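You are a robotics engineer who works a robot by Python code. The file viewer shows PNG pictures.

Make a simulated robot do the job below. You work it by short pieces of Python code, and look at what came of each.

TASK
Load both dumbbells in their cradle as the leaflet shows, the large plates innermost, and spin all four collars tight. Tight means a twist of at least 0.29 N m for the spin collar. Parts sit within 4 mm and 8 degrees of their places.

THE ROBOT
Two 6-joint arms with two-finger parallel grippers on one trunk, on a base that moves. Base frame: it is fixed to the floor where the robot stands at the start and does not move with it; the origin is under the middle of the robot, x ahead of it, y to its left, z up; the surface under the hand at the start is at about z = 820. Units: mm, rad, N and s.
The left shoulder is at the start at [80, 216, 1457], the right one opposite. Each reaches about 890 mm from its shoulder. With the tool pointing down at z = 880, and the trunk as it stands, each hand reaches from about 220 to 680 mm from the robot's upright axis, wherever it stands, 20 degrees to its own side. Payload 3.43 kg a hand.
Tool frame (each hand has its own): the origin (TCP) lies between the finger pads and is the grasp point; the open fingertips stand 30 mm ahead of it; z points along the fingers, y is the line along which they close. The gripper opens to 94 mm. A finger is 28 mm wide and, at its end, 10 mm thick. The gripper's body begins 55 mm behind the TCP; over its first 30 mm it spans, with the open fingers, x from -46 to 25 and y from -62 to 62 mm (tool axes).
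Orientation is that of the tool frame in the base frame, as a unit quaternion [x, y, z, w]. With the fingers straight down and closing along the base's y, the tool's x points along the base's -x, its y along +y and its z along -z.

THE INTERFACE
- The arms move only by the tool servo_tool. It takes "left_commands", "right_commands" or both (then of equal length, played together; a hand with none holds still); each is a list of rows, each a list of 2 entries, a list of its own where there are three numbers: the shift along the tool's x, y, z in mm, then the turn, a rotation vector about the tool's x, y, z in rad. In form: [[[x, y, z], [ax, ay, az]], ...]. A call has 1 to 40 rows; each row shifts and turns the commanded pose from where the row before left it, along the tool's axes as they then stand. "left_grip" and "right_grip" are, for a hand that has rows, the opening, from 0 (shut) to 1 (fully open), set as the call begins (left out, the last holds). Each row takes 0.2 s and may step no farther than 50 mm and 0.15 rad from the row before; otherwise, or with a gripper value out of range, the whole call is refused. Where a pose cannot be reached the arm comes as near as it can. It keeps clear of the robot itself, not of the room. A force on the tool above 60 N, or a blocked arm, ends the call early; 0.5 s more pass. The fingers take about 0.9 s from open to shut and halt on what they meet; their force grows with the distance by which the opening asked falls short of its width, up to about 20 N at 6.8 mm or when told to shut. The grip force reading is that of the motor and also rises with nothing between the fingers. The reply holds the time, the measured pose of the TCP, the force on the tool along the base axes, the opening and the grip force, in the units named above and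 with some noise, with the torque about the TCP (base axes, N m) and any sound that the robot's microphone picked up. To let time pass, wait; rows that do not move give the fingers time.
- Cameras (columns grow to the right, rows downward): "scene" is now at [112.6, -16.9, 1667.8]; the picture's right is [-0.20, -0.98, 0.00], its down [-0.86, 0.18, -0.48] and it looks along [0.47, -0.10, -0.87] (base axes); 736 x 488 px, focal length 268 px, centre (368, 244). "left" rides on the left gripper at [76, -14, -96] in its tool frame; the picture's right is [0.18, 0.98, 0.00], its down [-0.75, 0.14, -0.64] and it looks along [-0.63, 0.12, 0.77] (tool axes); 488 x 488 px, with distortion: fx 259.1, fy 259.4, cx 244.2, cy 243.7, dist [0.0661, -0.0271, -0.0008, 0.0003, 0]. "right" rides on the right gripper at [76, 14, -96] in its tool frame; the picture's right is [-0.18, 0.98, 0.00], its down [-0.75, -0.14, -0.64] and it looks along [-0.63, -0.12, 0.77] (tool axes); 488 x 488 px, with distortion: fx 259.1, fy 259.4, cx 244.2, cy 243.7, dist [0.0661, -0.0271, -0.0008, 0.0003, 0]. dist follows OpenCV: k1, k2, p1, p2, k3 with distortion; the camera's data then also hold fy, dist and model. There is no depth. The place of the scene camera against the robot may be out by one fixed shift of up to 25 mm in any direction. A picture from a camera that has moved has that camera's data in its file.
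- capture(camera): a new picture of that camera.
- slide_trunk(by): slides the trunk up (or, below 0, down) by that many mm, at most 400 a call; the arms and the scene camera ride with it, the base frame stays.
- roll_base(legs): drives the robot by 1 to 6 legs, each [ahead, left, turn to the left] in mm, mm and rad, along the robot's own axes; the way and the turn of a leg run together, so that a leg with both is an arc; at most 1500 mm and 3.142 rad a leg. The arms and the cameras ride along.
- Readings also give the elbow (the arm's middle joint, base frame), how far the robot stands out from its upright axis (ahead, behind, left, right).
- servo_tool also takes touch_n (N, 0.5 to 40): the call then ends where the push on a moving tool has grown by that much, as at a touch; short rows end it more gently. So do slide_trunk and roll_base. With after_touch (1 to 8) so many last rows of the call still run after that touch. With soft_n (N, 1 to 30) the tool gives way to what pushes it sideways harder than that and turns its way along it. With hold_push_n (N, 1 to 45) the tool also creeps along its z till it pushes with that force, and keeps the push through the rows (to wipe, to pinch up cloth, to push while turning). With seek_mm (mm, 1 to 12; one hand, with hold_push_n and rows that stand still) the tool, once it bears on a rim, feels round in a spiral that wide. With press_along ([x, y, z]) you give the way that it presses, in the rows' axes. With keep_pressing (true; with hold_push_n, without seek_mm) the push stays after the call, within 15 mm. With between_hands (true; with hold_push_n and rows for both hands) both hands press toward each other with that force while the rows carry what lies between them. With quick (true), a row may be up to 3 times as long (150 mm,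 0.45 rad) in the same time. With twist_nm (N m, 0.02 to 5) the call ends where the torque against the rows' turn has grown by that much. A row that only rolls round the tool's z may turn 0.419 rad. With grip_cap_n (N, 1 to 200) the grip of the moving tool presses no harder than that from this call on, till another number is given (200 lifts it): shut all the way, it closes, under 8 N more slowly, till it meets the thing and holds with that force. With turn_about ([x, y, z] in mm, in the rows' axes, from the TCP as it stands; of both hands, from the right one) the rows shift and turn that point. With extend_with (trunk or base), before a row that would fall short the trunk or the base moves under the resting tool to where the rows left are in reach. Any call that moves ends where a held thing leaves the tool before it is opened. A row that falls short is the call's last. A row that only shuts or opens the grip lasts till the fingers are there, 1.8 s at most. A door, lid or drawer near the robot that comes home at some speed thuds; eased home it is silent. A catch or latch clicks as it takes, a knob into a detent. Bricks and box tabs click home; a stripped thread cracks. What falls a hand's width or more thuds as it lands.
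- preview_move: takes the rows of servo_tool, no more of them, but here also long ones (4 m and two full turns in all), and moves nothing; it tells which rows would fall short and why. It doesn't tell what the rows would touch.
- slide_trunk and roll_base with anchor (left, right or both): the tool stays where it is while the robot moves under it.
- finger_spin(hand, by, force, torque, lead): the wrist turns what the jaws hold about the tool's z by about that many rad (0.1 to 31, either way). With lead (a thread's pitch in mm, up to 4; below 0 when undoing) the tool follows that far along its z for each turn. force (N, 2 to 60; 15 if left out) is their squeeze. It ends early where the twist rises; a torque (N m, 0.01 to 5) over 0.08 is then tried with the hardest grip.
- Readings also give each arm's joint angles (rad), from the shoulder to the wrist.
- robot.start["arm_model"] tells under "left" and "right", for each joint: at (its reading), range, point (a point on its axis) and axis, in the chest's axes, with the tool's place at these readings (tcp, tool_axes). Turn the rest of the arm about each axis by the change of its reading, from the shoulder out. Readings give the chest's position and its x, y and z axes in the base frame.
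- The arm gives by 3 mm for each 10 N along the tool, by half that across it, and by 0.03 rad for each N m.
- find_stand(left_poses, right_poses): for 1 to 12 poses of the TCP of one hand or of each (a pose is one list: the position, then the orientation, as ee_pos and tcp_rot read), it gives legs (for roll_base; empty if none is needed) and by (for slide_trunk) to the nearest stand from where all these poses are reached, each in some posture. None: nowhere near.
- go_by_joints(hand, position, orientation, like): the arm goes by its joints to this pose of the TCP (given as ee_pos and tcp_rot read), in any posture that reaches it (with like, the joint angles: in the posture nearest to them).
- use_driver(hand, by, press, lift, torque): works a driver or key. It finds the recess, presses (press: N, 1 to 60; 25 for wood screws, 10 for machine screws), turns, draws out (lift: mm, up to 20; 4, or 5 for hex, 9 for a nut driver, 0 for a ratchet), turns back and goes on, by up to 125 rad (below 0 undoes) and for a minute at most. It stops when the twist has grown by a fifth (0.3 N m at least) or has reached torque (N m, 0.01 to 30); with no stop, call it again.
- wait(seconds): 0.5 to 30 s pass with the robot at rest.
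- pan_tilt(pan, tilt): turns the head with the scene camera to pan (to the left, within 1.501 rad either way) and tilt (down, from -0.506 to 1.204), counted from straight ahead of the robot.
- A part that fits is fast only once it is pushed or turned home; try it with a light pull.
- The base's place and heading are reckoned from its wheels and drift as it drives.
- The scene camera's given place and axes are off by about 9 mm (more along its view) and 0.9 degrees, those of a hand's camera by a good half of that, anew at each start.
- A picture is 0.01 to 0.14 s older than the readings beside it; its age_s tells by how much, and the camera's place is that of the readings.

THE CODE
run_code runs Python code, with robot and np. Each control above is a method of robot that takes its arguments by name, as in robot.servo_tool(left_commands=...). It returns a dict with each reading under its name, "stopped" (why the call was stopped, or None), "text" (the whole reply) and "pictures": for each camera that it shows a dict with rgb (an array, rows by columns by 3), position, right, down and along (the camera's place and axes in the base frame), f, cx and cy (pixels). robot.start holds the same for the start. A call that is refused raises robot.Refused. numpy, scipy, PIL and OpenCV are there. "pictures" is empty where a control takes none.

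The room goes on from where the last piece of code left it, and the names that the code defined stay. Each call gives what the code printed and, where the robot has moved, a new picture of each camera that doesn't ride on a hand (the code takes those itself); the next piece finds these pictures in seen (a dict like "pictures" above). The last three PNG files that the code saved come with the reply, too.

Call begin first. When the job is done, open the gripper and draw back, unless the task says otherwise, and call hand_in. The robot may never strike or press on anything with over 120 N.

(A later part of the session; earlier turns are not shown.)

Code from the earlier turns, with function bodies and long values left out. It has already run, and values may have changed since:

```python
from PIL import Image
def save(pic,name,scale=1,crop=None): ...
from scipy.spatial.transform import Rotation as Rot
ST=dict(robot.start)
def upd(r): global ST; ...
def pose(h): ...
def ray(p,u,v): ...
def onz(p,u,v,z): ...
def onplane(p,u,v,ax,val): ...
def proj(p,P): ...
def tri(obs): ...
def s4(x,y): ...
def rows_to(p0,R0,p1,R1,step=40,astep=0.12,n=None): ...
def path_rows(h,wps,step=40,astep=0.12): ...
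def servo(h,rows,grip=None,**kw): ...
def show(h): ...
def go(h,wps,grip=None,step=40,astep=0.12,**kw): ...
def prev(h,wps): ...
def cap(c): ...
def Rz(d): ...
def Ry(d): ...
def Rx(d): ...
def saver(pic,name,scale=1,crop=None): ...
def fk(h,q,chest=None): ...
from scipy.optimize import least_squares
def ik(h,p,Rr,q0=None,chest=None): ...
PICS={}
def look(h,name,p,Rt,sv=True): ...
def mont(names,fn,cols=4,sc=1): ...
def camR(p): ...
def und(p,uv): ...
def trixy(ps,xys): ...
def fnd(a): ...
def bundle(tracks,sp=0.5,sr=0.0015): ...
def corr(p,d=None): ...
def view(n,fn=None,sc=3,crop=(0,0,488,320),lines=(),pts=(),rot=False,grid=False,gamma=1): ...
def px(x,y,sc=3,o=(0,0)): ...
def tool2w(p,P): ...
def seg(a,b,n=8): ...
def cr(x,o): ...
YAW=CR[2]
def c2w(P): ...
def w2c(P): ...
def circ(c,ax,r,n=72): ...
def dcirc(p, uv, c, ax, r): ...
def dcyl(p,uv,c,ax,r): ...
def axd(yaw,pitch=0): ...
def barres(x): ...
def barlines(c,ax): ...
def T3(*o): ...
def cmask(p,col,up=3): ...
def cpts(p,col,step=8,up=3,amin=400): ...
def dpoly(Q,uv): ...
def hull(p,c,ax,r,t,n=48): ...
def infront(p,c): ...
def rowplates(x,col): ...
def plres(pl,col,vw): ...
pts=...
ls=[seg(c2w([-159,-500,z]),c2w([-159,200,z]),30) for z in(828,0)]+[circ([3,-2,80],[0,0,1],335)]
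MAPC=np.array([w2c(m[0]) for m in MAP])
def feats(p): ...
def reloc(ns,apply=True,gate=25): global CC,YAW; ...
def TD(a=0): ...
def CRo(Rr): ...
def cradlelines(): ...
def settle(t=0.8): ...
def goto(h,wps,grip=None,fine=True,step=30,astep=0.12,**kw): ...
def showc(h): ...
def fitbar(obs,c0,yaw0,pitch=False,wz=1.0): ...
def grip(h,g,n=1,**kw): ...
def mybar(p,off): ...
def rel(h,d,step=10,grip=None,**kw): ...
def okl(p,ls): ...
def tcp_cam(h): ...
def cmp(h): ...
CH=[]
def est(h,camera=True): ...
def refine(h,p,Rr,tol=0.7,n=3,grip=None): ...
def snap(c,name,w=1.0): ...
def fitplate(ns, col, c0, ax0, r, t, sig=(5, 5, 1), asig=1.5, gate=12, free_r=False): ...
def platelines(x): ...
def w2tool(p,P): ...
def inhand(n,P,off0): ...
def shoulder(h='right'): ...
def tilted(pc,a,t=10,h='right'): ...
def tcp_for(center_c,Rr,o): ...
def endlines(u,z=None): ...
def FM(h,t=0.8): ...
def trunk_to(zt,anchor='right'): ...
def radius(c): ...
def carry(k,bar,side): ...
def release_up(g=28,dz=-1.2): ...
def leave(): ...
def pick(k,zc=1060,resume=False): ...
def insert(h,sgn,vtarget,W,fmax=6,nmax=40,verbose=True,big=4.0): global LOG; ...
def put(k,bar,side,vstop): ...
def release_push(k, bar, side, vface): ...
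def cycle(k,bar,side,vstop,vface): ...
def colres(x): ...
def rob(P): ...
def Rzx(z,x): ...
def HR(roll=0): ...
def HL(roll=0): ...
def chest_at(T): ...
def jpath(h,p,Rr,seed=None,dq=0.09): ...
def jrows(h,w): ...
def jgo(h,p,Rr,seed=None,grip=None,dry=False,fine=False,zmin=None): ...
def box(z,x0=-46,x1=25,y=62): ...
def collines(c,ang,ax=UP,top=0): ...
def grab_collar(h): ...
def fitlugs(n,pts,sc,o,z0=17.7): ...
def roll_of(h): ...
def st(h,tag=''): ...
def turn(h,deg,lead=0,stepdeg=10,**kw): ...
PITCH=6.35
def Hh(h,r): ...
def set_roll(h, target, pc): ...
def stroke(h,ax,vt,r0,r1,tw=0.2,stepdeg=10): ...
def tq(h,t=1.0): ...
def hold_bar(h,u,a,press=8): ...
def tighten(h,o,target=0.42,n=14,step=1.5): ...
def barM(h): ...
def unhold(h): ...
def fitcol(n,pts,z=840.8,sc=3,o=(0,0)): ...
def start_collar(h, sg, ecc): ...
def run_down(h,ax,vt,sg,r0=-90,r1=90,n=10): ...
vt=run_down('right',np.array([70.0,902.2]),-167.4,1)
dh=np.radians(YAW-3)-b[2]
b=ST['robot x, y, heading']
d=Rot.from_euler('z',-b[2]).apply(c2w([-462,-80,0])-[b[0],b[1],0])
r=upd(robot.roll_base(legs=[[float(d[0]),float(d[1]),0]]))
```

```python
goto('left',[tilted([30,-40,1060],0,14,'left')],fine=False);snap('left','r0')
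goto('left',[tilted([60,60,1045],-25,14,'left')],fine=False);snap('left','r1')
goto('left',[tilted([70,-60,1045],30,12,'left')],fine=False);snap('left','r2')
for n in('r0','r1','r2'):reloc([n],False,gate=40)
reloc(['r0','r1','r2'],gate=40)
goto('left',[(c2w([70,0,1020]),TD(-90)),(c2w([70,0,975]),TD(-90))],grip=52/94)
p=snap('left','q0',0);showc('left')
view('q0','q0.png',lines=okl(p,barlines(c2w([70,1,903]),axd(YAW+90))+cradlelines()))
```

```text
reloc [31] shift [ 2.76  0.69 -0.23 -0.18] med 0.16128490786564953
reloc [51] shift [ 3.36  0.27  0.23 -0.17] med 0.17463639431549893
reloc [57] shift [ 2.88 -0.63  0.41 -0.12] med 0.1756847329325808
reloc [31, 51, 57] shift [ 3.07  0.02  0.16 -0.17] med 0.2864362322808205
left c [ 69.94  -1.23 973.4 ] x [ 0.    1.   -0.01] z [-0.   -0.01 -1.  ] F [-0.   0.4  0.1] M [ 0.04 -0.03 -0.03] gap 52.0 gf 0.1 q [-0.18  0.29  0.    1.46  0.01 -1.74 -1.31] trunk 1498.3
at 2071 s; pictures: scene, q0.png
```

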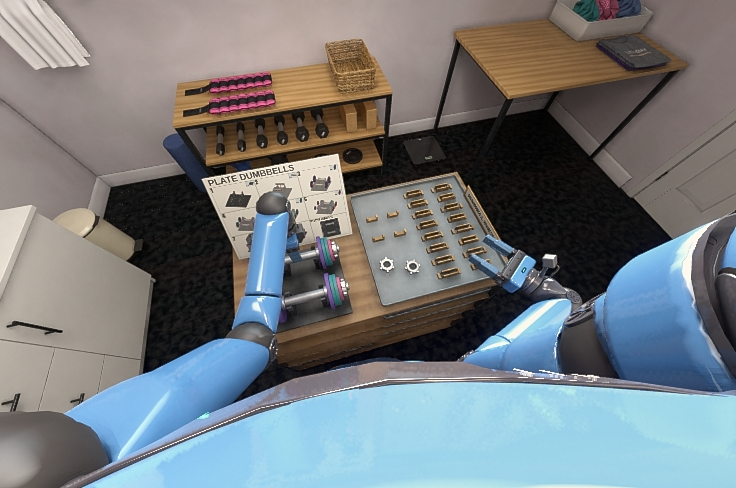

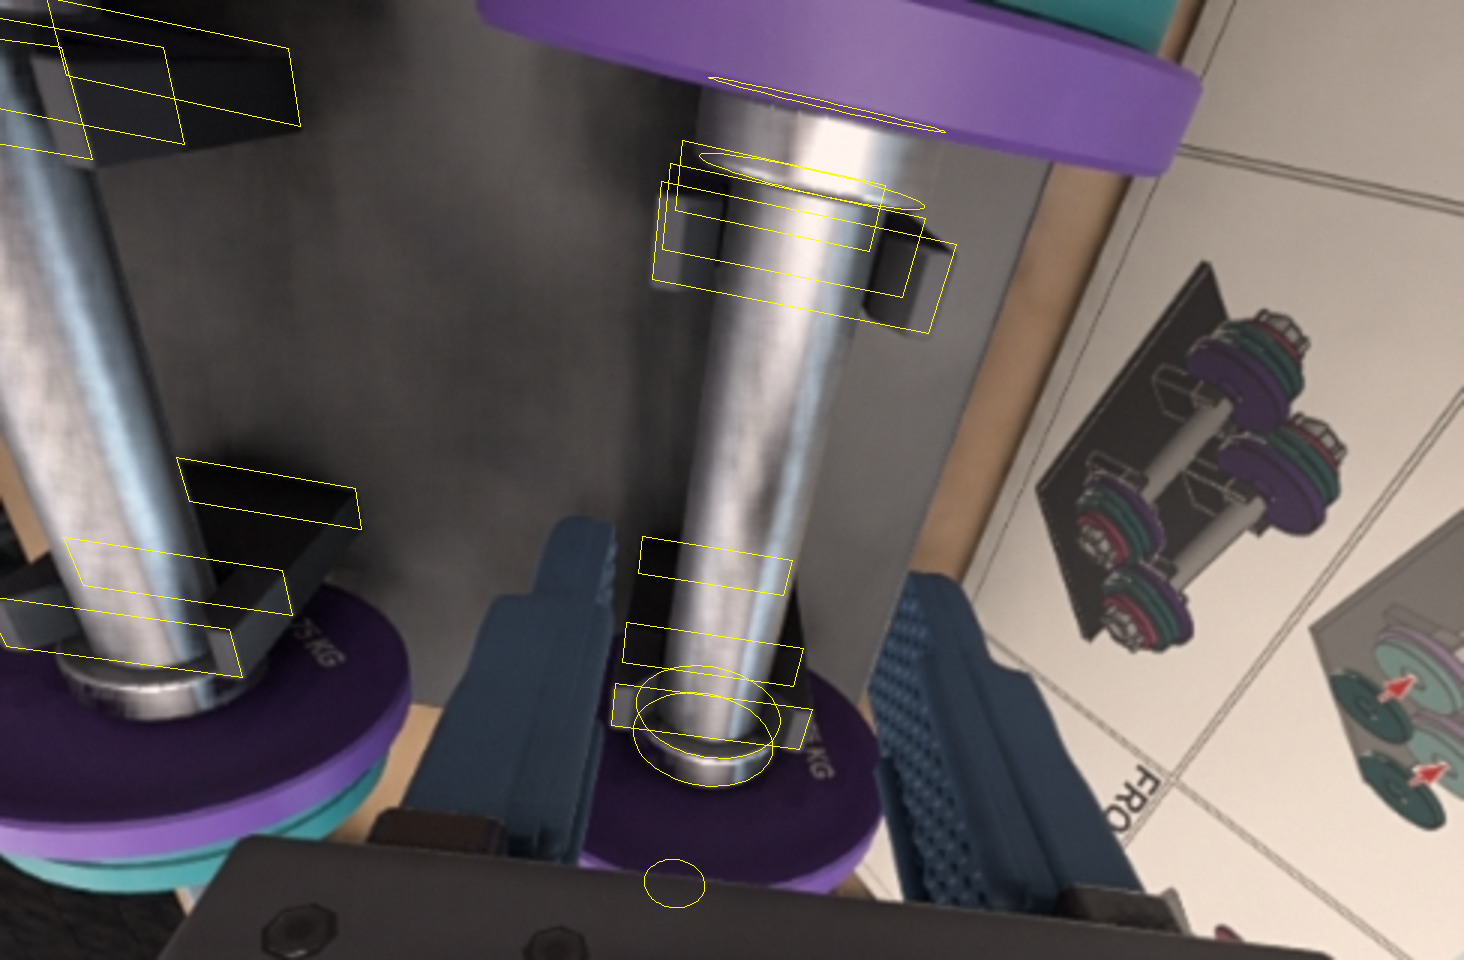

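```python
goto('right',[(c2w([-40,-330,1060]),HR(0)),(c2w([55,-215,1060]),HR(0))],fine=False)
goto('left',[(c2w([70,0,1034]),TD(-90))])
r=upd(robot.slide_trunk(by=-60));CH.clear();settle();showc('left')
r=upd(robot.slide_trunk(by=-56,touch_n=6));CH.clear();print(r['stopped']);settle();showc('left');showc('right')
hold_bar('left',70,-90,press=10)
goto('right',[(c2w([70,-200,930]),HR(0)),(c2w([70,-172,902.2]),HR(-33))],step=12,touch_n=6);showc('right')
p=snap('right','n5',0)
def colmodel(p,u,v,z,roll,h='right'):
    c=c2w([u,v,z]);Rr=Hh(h,roll);ax=Rr.apply([0,0,1])
    return [circ(c,ax,12.84),circ(c,ax,22.1)],[c+Rr.apply([24.83*np.cos(np.radians(60*j)),24.83*np.sin(np.radians(60*j)),2]) for j in range(6)]
ls,pts=colmodel(p,70,-127,902.5,27)
view('n5','n5.png',sc=5,crop=(130,80,360,270),lines=ls,pts=pts)
```

```text
Traceback (most recent call last):
  File "code86", line 2, in <module>
    goto('right',[(c2w([-40,-330,1060]),HR(0)),(c2w([55,-215,1060]),HR(0))],fine=False)
    ~~~~^^^^^^^^^^^^^^^^^^^^^^^^^^^^^^^^^^^^^^^^^^^^^^^^^^^^^^^^^^^^^^^^^^^^^^^^^^^^^^^
  File "code23", line 13, in goto
    assert 'every row' in t,t
           ^^^^^^^^^^^^^^^^
AssertionError: right hand would fall short: row 3, 4 (row 3: joint 5 at its end (1 is at the shoulder); short by 33.0 mm and 0.175 rad; another posture of the arm reaches the last pose; with extend_with the robot looks for a place from which the rows are in reach)
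at 2071 s; pictures: scene
```

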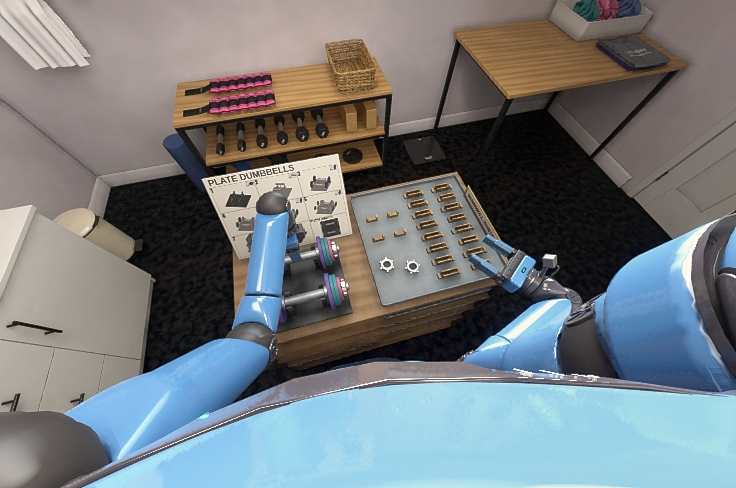

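```python
jgo('right',c2w([55,-215,1060]),HR(0),zmin=1000)
goto('left',[(c2w([70,0,1034]),TD(-90))])
r=upd(robot.slide_trunk(by=-60));CH.clear();settle();showc('left')
r=upd(robot.slide_trunk(by=-56,touch_n=6));CH.clear();print(r['stopped']);settle();showc('left');showc('right')
hold_bar('left',70,-90,press=10)
goto('right',[(c2w([70,-200,930]),HR(0)),(c2w([70,-172,902.2]),HR(-33))],step=12,touch_n=6);showc('right')
p=snap('right','n5',0)
def colmodel(p,u,v,z,roll,h='right'):
    c=c2w([u,v,z]);Rr=Hh(h,roll);ax=Rr.apply([0,0,1])
    return [circ(c,ax,12.84),circ(c,ax,22.1)],[c+Rr.apply([24.83*np.cos(np.radians(60*j)),24.83*np.sin(np.radians(60*j)),2]) for j in range(6)]
ls,pts=colmodel(p,70,-127,902.5,27)
view('n5','n5.png',sc=5,crop=(130,80,360,270),lines=ls,pts=pts)
```

```text
left c [ 69.57   0.76 973.8 ] x [ 0.    1.   -0.01] z [-0.   -0.01 -1.  ] F [-0.5 -0.7  1.3] M [-0.01  0.   -0.03] gap 52.0 gf 0.2 q [-0.18  0.31  0.    1.61  0.01 -1.92 -1.31] trunk 1437.2
None
left c [ 70.68  -1.06 916.8 ] x [ 0.    1.   -0.01] z [-0.   -0.01 -1.  ] F [-0.1  0.5  0.6] M [-0.   -0.01  0.02] gap 52.0 gf 0.0 q [-0.18  0.31  0.    1.61  0.01 -1.92 -1.31] trunk 1382.4
right c [  53.92 -212.34  942.3 ] x [-0. -0.  1.] z [0. 1. 0.] F [-0.3 -0.2  0.5] M [-0.02 -0.01 -0.03] gap 66.4 gf 0.1 q [ 0.14  0.41  0.    0.88  1.51 -1.78  1.28] trunk 1382.4
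holding [-3.29  3.3   7.9 ] [-0.01  0.06 -0.19] 27.8
right c [  71.63 -171.43  900.9 ] x [-0.55  0.    0.84] z [0. 1. 0.] F [ 0.3 -0.8  0.2] M [-0.01 -0.02  0.  ] gap 66.4 gf 0.1 q [ 0.05  0.6   0.    0.41  1.5  -1.68  0.42] trunk 1382.3
at 2106 s; pictures: scene, n5.png
```

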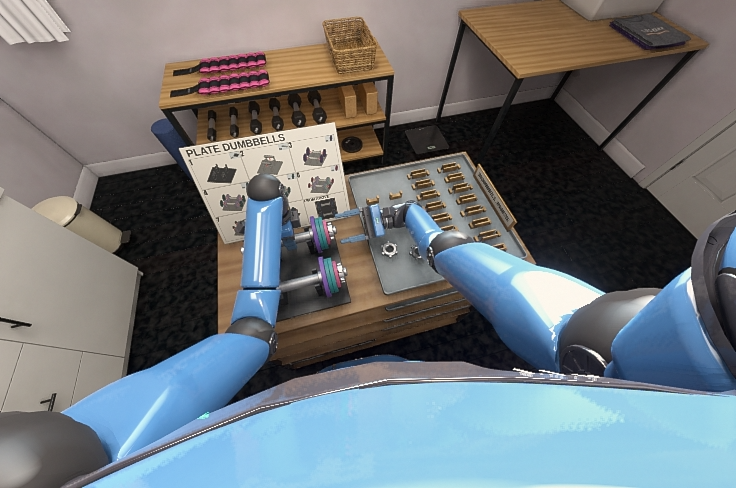

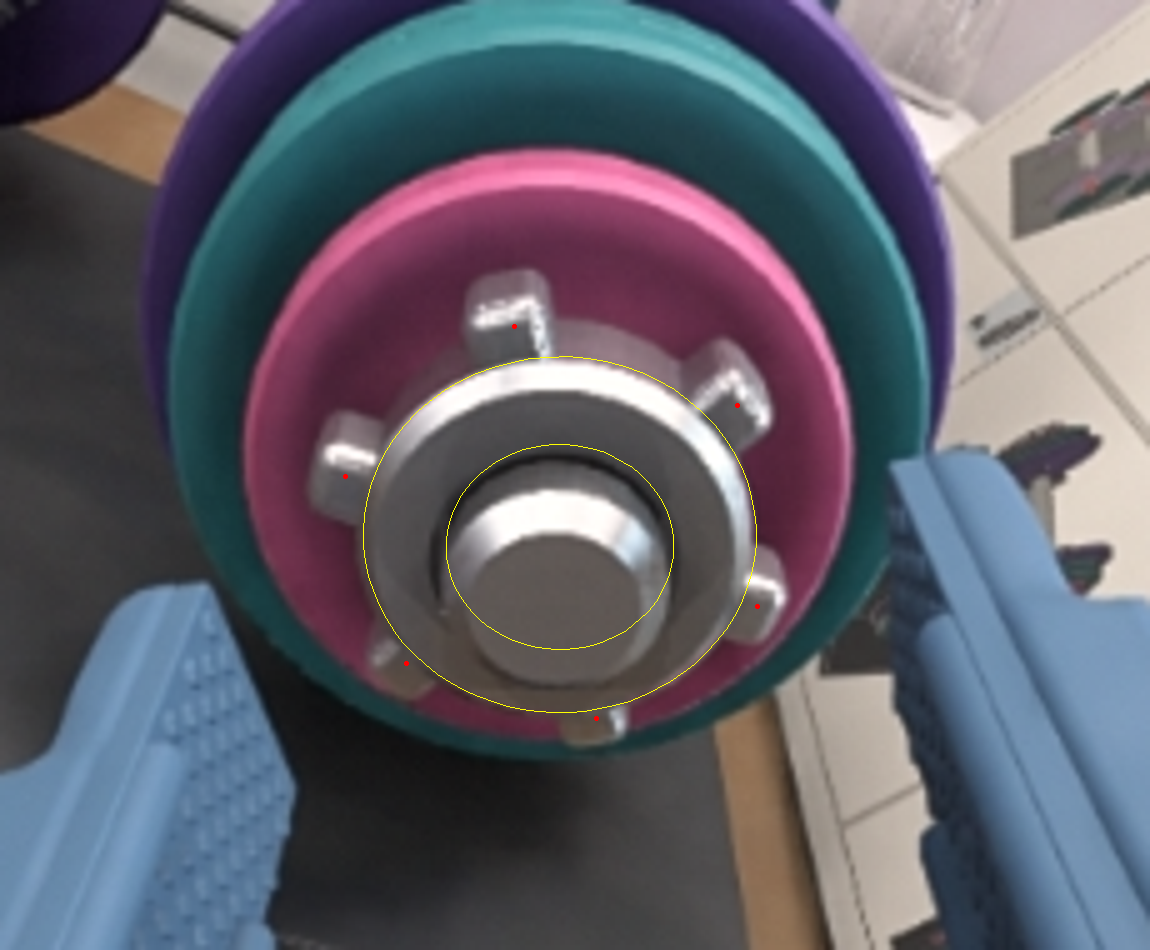

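```python
def sounds(r): return [l for l in r['text'].split('\n') if any(w in l.lower() for w in('sound','heard','micro','crack','click','thud'))]
def final_tight(h,o,target=0.5,maxdeg=30,reps=2):
    for k in range(reps):
        T,F,_=tq(h,0.6);r0=roll_of(h)
        r=turn(h,maxdeg,lead=0,stepdeg=1.0,twist_nm=float(target-T))
        print('from twist %.2f'%T,'roll %.1f -> %.1f'%(r0,roll_of(h)),'stopped',r['stopped'] is not None,sounds(r))
        if not r['stopped']:return False
    for k in range(3):
        r=turn(h,1.0);T,F,r2=tq(h,0.5);print('  step: twist %.2f'%T,'holder %.2f'%barM(o),sounds(r)+sounds(r2))
        if T>0.33:break
    return True
r=goto('right',[(c2w([69.6,-145,902.3]),HR(-33))],step=6,touch_n=5);grip('right',0);st('right','grip')
snap('right','n6',0)
print(final_tight('right','left'))
snap('right','n7',0)
Image.fromarray(np.hstack([np.array(view(n,sc=4,crop=(150,110,340,280))) for n in('n6','n7')])).save('q.png')
```

```text
grip p [  70.  -145.1  901. ] roll -33 F [-2.1  0.5 -0.6] M [-0.02 -0.07 -0.25] gap 53.5
STOPPED stopped in row 4 (right hand): the torque grew by the amount asked; the commanded pose is now the measured one
from twist 0.07 roll -32.8 -> -31.0 stopped True []
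STOPPED stopped in row 3 (right hand): the torque grew by the amount asked; the commanded pose is now the measured one
from twist -0.06 roll -31.0 -> -29.7 stopped True []
  step: twist 0.24 holder 0.08 []
  step: twist 0.50 holder 0.31 []
True
at 2120 s; pictures: scene, q.png
```

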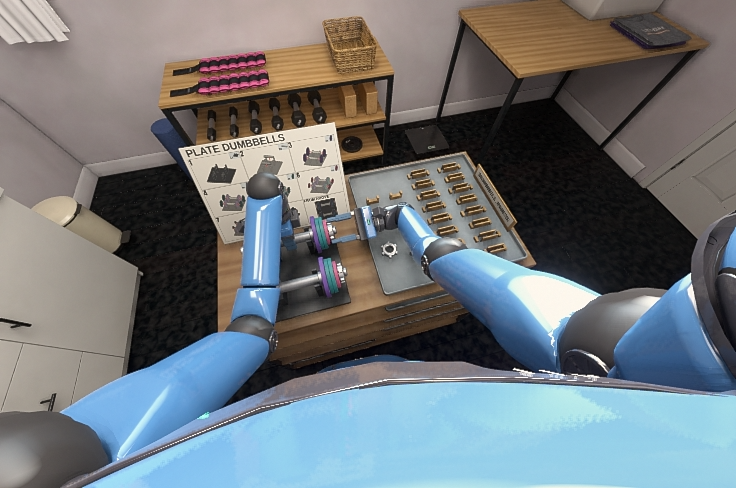

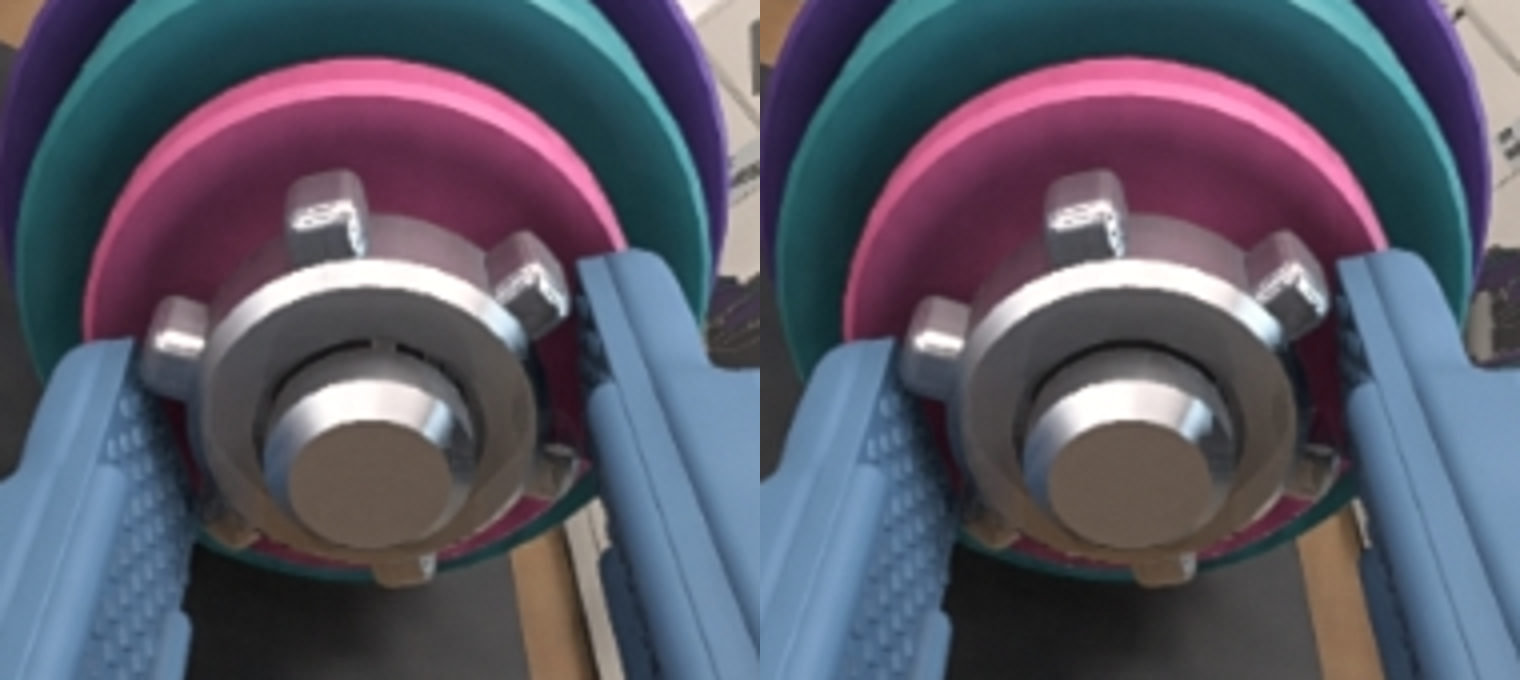

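```python
grip('right',66/94);settle(0.5)
rel('right',[0,-50,0],10,touch_n=5)
goto('right',[(c2w([55,-215,940]),HR(0))],fine=False)
rel('left',[0,0,3],1.5);grip('left',52/94);settle(0.5)
r=upd(robot.slide_trunk(by=50,touch_n=6));print(r['stopped']);trunk_to(1500,None);showc('left');showc('right')
jgo('right',c2w([-20,-600,1040]),TD(0),[0.7,0,0,1.8,0,-1.8,-0.6],grip=52/94,zmin=950)
goto('left',[tilted([40,-120,1040],-40,6,'left'),(c2w([-15,-280,990]),TD(-40))],grip=68/94,fine=False)
trunk_to(1440,None)
snap('left','m6');showc('left');view('m6','m6.png')
```

```text
None
left c [  69.68    0.23 1038.1 ] x [-0.01  1.   -0.01] z [-0.02 -0.01 -1.  ] F [-0.7 -0.2 -0.5] M [ 0.02 -0.   -0.02] gap 52.0 gf 0.1 q [-0.18  0.32  0.    1.59  0.01 -1.93 -1.31] trunk 1503.2
right c [  56.07 -214.63 1062.8 ] x [0.   0.01 1.  ] z [-0.    1.   -0.01] F [-0.2  0.5  0.2] M [ 0.01 -0.02 -0.01] gap 66.3 gf 0.0 q [ 0.15  0.41  0.    0.89  1.5  -1.79  1.29] trunk 1503.2
left c [ -16.94 -277.07  927.6 ] x [-0.77  0.64  0.  ] z [-0. -0. -1.] F [-0.1  0.6 -0.9] M [-0.01 -0.02  0.01] gap 68.1 gf 0.1 q [-0.75  0.52  0.    1.13  0.01 -1.64  0.14] trunk 1440.7
at 2145 s; pictures: scene, m6.png
```

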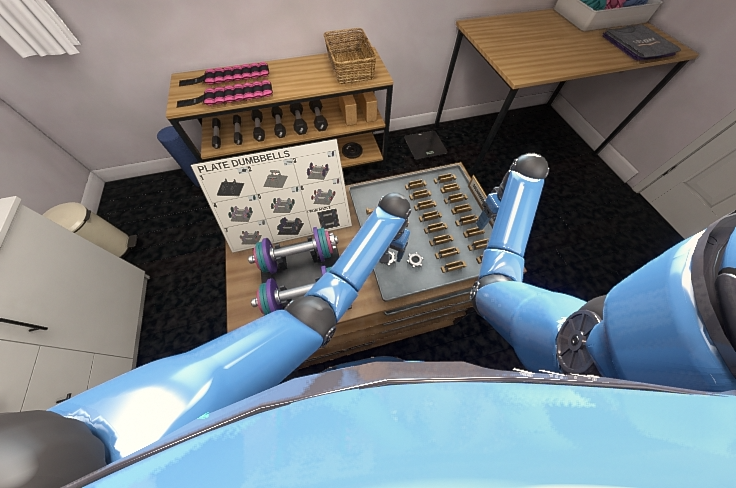

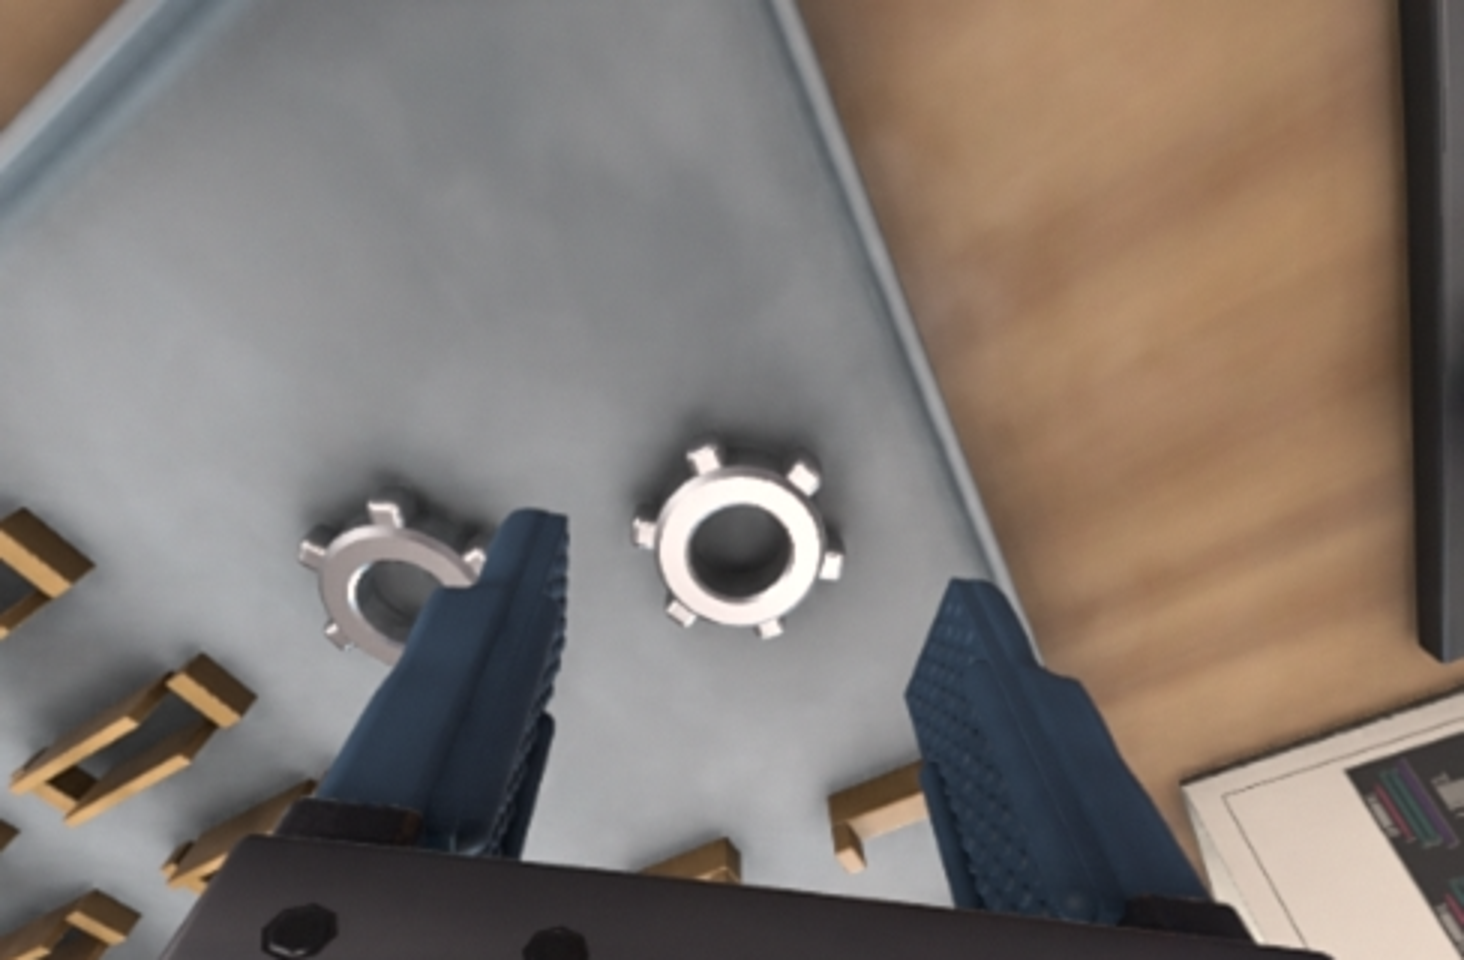

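```python
C3,A3=fitcol('m6',[(704,461),(803,479),(831,567),(770,628),(681,613),(644,534)])
trunk_to(1410,'left')
goto('left',[(c2w([C3[0],C3[1],915]),TD(A3+60)),(c2w([C3[0],C3[1],885]),TD(A3+60))]);showc('left')
p=snap('left','m1',0);cc_=c2w([C3[0],C3[1],842.8])
view('m1','m1.png',sc=2,lines=collines(cc_,0),pts=[cc_+24.8*axd(YAW+A3+60*j)-[0,0,2] for j in range(6)])
grab_collar('left');assert 52<ST['left_finger_gap']<56
p=snap('left','m4',0.5)
view('m4','m4.png',sc=6,crop=(150,130,350,290),lines=collines(tool2w(p,[0,0,16.5]),0,p['tcp'][1].apply([0,0,1])),gamma=0.8)
for T in(1440,1400,1370):
    for u in(-70,70):
        q,e=ik('left',c2w([u,175,902]),HL(),[0.4,0.2,0,1.2,1.5,-1.5,1.0],chest_at(T));print(T,u,q,round(e,1))
```

```text
collar [  -2.79 -286.75  840.8 ] lug angle -9.9 r [24.7 24.4 24.7 25.  24.4 24.7]
left c [  -4.92 -286.32  884.2 ] x [-0.64 -0.77  0.  ] z [ 0. -0. -1.] F [ 0.5 -0.1  0.6] M [0.   0.01 0.  ] gap 68.1 gf 0.1 q [-0.75  0.58  0.    0.99  0.   -1.56  1.7 ] trunk 1412.3
STOPPED stopped in row 12 (left hand): the force on the tool changed by as much as was asked; the commanded pose now lies on the row's line, as far along as the tool got
floor touch [  -3.61 -287.02  855.03] True [-0.2, 0.4, 0.9]
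left c [  -4.61 -288.09  857.5 ] x [-0.64 -0.77 -0.  ] z [-0.01  0.01 -1.  ] F [0.6 0.4 1.1] M [-0.07  0.    0.02] gap 53.5 gf 20.4 q [-0.75  0.61  0.    0.84 -0.   -1.46  1.71] trunk 1412.3
1440 -70 [ 0.79  0.62  0.    0.03  0.97 -2.01  0.53] 7.1
1440 70 [ 0.63  0.67  0.    0.22  1.18 -1.84  0.8 ] 43.6
1400 -70 [ 0.77  0.13  0.    1.1   1.32 -2.01  1.15] 53.6
1400 70 [ 0.62  0.7   0.    0.22  1.21 -1.92  0.84] 23.6
1370 -70 [ 0.77  0.07  0.    1.28  1.4  -2.01  1.29] 58.9
1370 70 [ 0.62  0.73  0.    0.22  1.23 -1.97  0.87] 8.9
at 2165 s; pictures: scene, m1.png, m4.png
```

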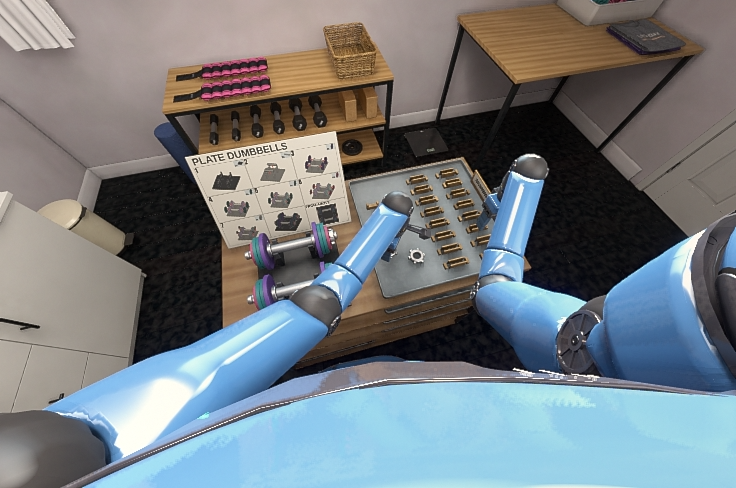

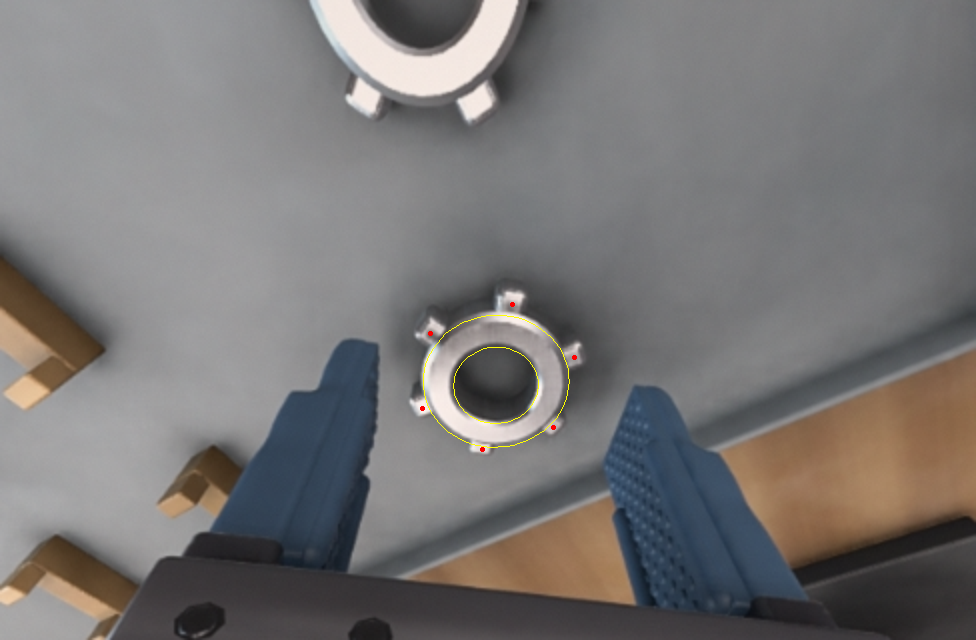

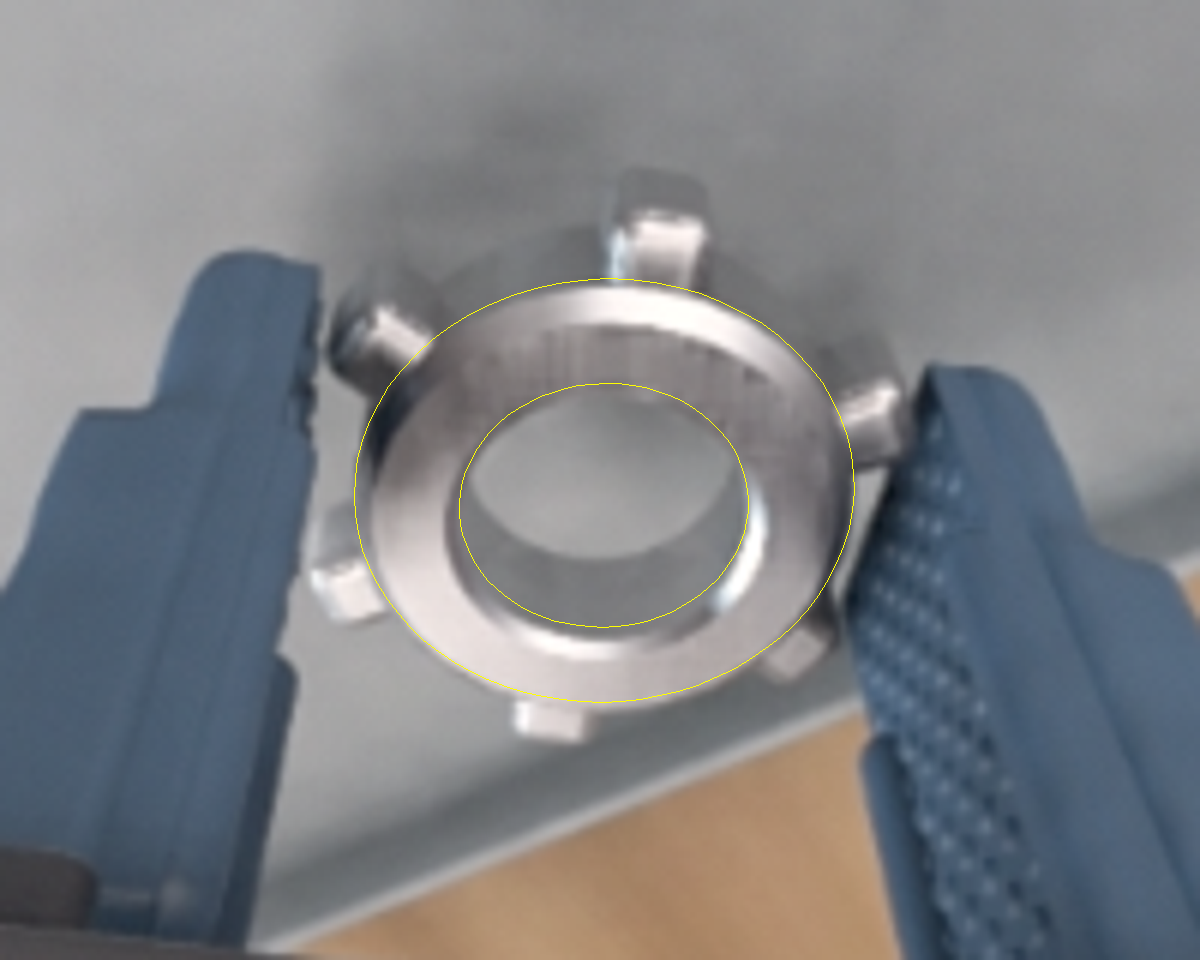

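```python
eL=fitlugs('m4',[(657,250),(870,428),(797,652),(551,720),(348,590),(385,348)],6,(150,130))
goto('left',[(c2w([-4,-287,940]),TD(50))],fine=False)
trunk_to(1500,None)
goto('left',[tilted([-20,-120,1045],30,8,'left')],fine=False)
Pm=MAPC[(MAPC[:,2]>835)&(np.abs(MAPC[:,1])<195)&(MAPC[:,0]>150)]
s=least_squares(lambda x:x[0]+x[1]*(Pm[:,2]-826)-Pm[:,0],[160,0.6],loss='cauchy');print('leaflet plane',s.x)
b=ST['robot x, y, heading'];d=Rot.from_euler('z',-b[2]).apply(c2w([-482,85,0])-[b[0],b[1],0]);print(d)
r=upd(robot.roll_base(legs=[[float(d[0]),float(d[1]),0.05]]));CH.clear();print(r['stopped'],ST['robot x, y, heading'])
settle();showc('left');showc('right');print(w2c(shoulder('left')),w2c(shoulder('right')))
goto('left',[tilted([50,110,1050],-10,16,'left')],fine=False);snap('left','r0')
goto('left',[tilted([70,0,1050],10,16,'left')],fine=False);snap('left','r1')
goto('left',[tilted([70,140,1045],-40,12,'left')],fine=False);snap('left','r2')
for n in('r0','r1','r2'):reloc([n],False,gate=40)
reloc(['r0','r1','r2'],gate=40)
for T in(1440,1400,1370):
    for u in(-70,70):
        q,e=ik('left',c2w([u,180,902]),HL(),[0.4,0.2,0,1.2,1.5,-1.5,1.0],chest_at(T));print(T,u,q,round(e,1))
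view('r2','r2.png',sc=2,lines=okl(PICS['r2'],cradlelines()))
```

```text
lugs [-0.84 -0.05 17.89  0.33] 0.5542338272985279
leaflet plane [158.21   0.58]
[-26.09 173.44   0.  ]
None [31.9, 182.3, 0.144]
left c [ -38.72   75.57 1044.8 ] x [-0.83 -0.56 -0.06] z [ 0.12 -0.07 -0.99] F [ 0.   0.  -1.2] M [-0.02  0.05 -0.01] gap 53.5 gf 19.9 q [-0.52  0.15  0.    1.86  0.   -1.87  1.12] trunk 1500.2
right c [ -11.69 -404.25 1031.8 ] x [-1.   -0.05 -0.  ] z [ 0.  0. -1.] F [-0.  -0.6  0.3] M [0.   0.   0.01] gap 52.5 gf 0.1 q [ 0.56  0.37  0.    1.51  0.   -1.88 -0.64] trunk 1500.2
[-402.47  293.36 1500.52] [-411.98 -137.84 1500.22]
reloc [40] shift [-0.2   1.07 -0.68 -0.04] med 0.17441944718800073
reloc [30] shift [-0.12  0.89 -0.13  0.07] med 0.137459525955407
reloc [13] shift [-0.52 -0.04  0.05  0.  ] med 0.17753013835540798
reloc [40, 30, 13] shift [-0.1   0.79 -0.44  0.04] med 0.23799552409478508
1440 -70 [ 0.29  0.13  0.    0.95  1.44 -1.81  1.06] 0.0
1440 70 [ 0.22  0.63  0.    0.22  1.43 -1.62  0.84] 26.7
1400 -70 [ 0.29  0.06  0.    1.18  1.48 -1.82  1.23] 0.0
1400 70 [ 0.21  0.67  0.    0.22  1.45 -1.7   0.87] 6.2
1370 -70 [ 0.29  0.02  0.    1.33  1.51 -1.83  1.34] 0.0
1370 70 [ 0.21  0.52  0.    0.6   1.49 -1.74  1.11] 0.0
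at 2181 s; pictures: scene, r2.png
```

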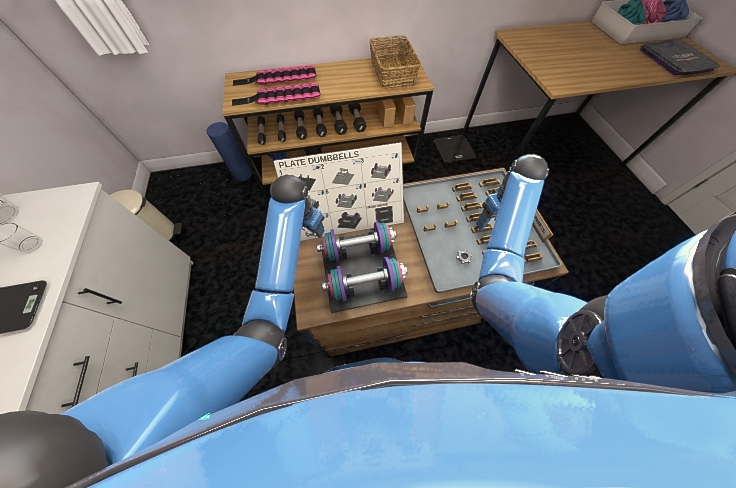

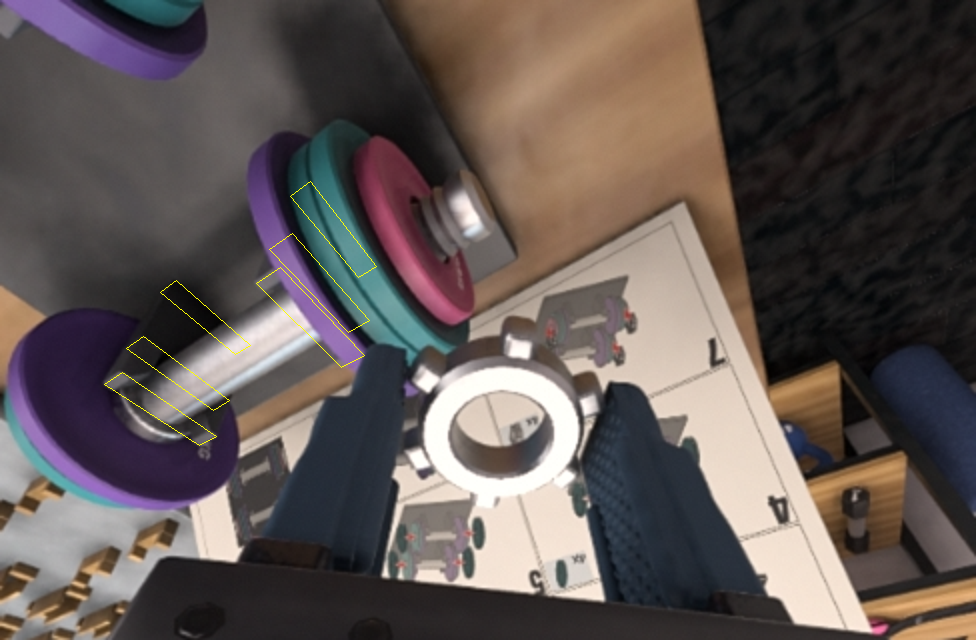

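```python
goto('left',[tilted([-20,300,1040],30,8,'left'),tilted([-60,450,1040],60,8,'left')],fine=False)
C1=np.array([-31.4,-371.0]);A1=-32.2
goto('right',[(c2w([C1[0],C1[1],960]),TD(A1)),(c2w([C1[0],C1[1],895]),TD(A1))],grip=70/94);showc('right')
p=snap('right','m1',0);cc_=c2w([C1[0],C1[1],842.8])
view('m1','m1.png',lines=collines(cc_,0),pts=[cc_+24.8*axd(YAW+A1+60*j)-[0,0,2] for j in range(6)])
```

```text
right c [ -30.5  -370.73  894.  ] x [-0.84  0.54  0.01] z [-0.01  0.   -1.  ] F [ 0.1 -0.6 -0.5] M [-0.01 -0.01  0.01] gap 70.4 gf 0.1 q [ 0.53  0.27  0.    1.22  0.   -1.5   0.02] trunk 1500.3
at 2193 s; pictures: scene, m1.png
```

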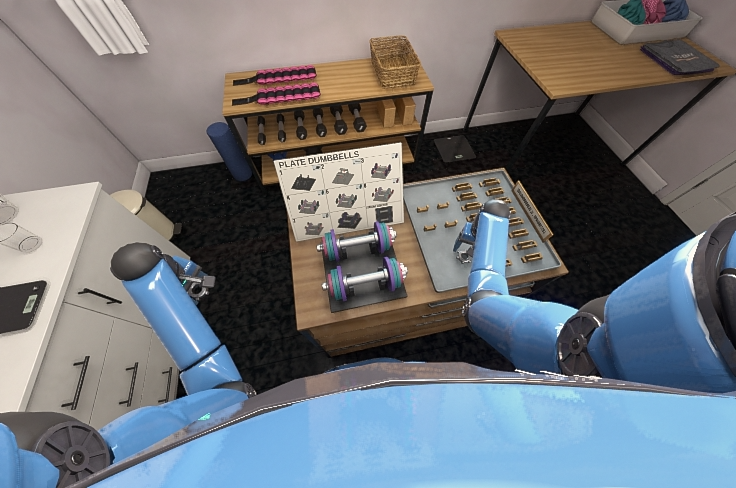

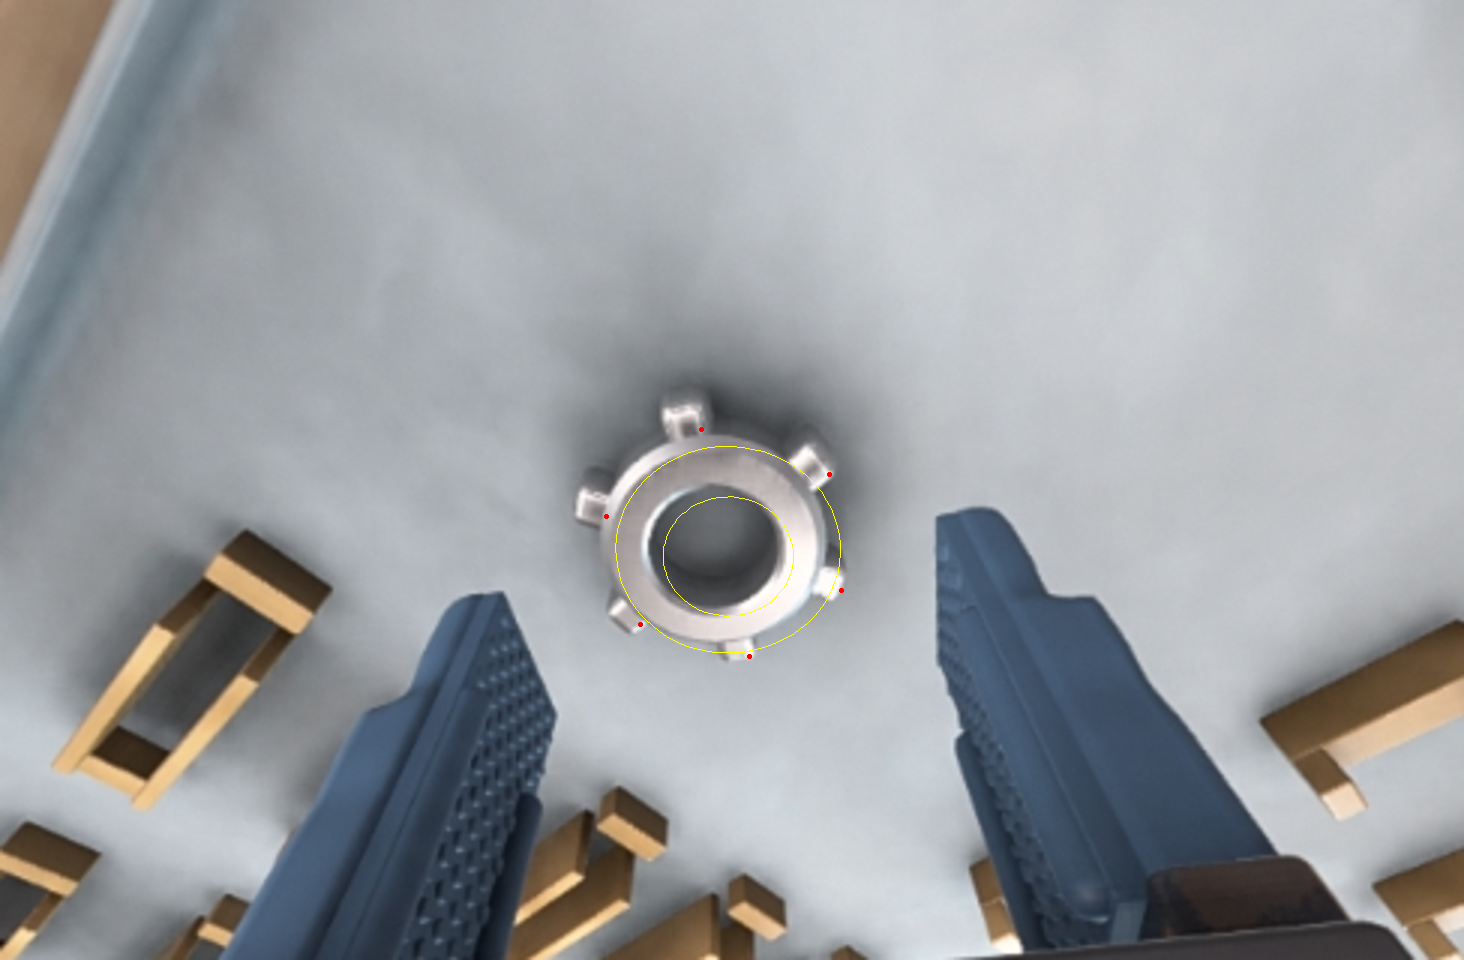

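```python
print('table left edge',[w2c(onz(PICS['r2'],*px(a,b,2),825.5)) for a,b in[(698,0),(735,200),(768,380)]])
C1,A1=fitcol('m1',[(686,421),(814,467),(829,582),(737,651),(625,615),(591,506)])
A1=A1-60 if A1>0 else A1
goto('right',[(c2w([C1[0],C1[1],885]),TD(A1))])
grab_collar('right');assert 52<ST['right_finger_gap']<56
goto('right',[(c2w([-30,-370,960]),TD(A1)),tilted([-10,-250,1030],-50,4),tilted([0,0,1035],-90,4),(c2w([0,190,1020]),TD(-90))],fine=False)
trunk_to(1450,None)
goto('right',[(c2w([0,190,866]),TD(-90))],step=12,touch_n=6)
r=rel('right',[0,0,-16],1,touch_n=3);settle(0.5);showc('right')
view(snap('right','m2',0),'m2.png',sc=2)
```

```text
table left edge [array([ 79.5 , 243.49, 825.5 ]), array([172.84, 244.11, 825.5 ]), array([322.04, 244.31, 825.5 ])]
collar [ -34.65 -371.86  840.8 ] lug angle 27.4 r [24.5 24.5 24.8 25.2 24.6 24.7]
STOPPED stopped in row 12 (right hand): the force on the tool changed by as much as was asked; the commanded pose now lies on the row's line, as far along as the tool got
floor touch [ -35.22 -372.95  855.48] True [0.3, 0.2, 0.6]
right c [ -33.47 -372.66  857.8 ] x [-0.84  0.55  0.01] z [-0.01  0.   -1.  ] F [-0.7 -0.8  2.4] M [ 0.    0.   -0.02] gap 53.7 gf 19.9 q [ 0.53  0.3   0.    1.06 -0.   -1.36  0.02] trunk 1500.2
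STOPPED stopped in row 15 (right hand): the force on the tool changed by as much as was asked; the commanded pose now lies on the row's line, as far along as the tool got
right c [ -0.93 189.59 852.4 ] x [0. 1. 0.] z [-0.  0. -1.] F [ 0.1 -0.1 -1.5] M [-0.   -0.01 -0.01] gap 53.7 gf 20.1 q [-0.69  0.56  0.    0.78  0.   -1.35  2.24] trunk 1452.7
at 2226 s; pictures: scene, m2.png
```

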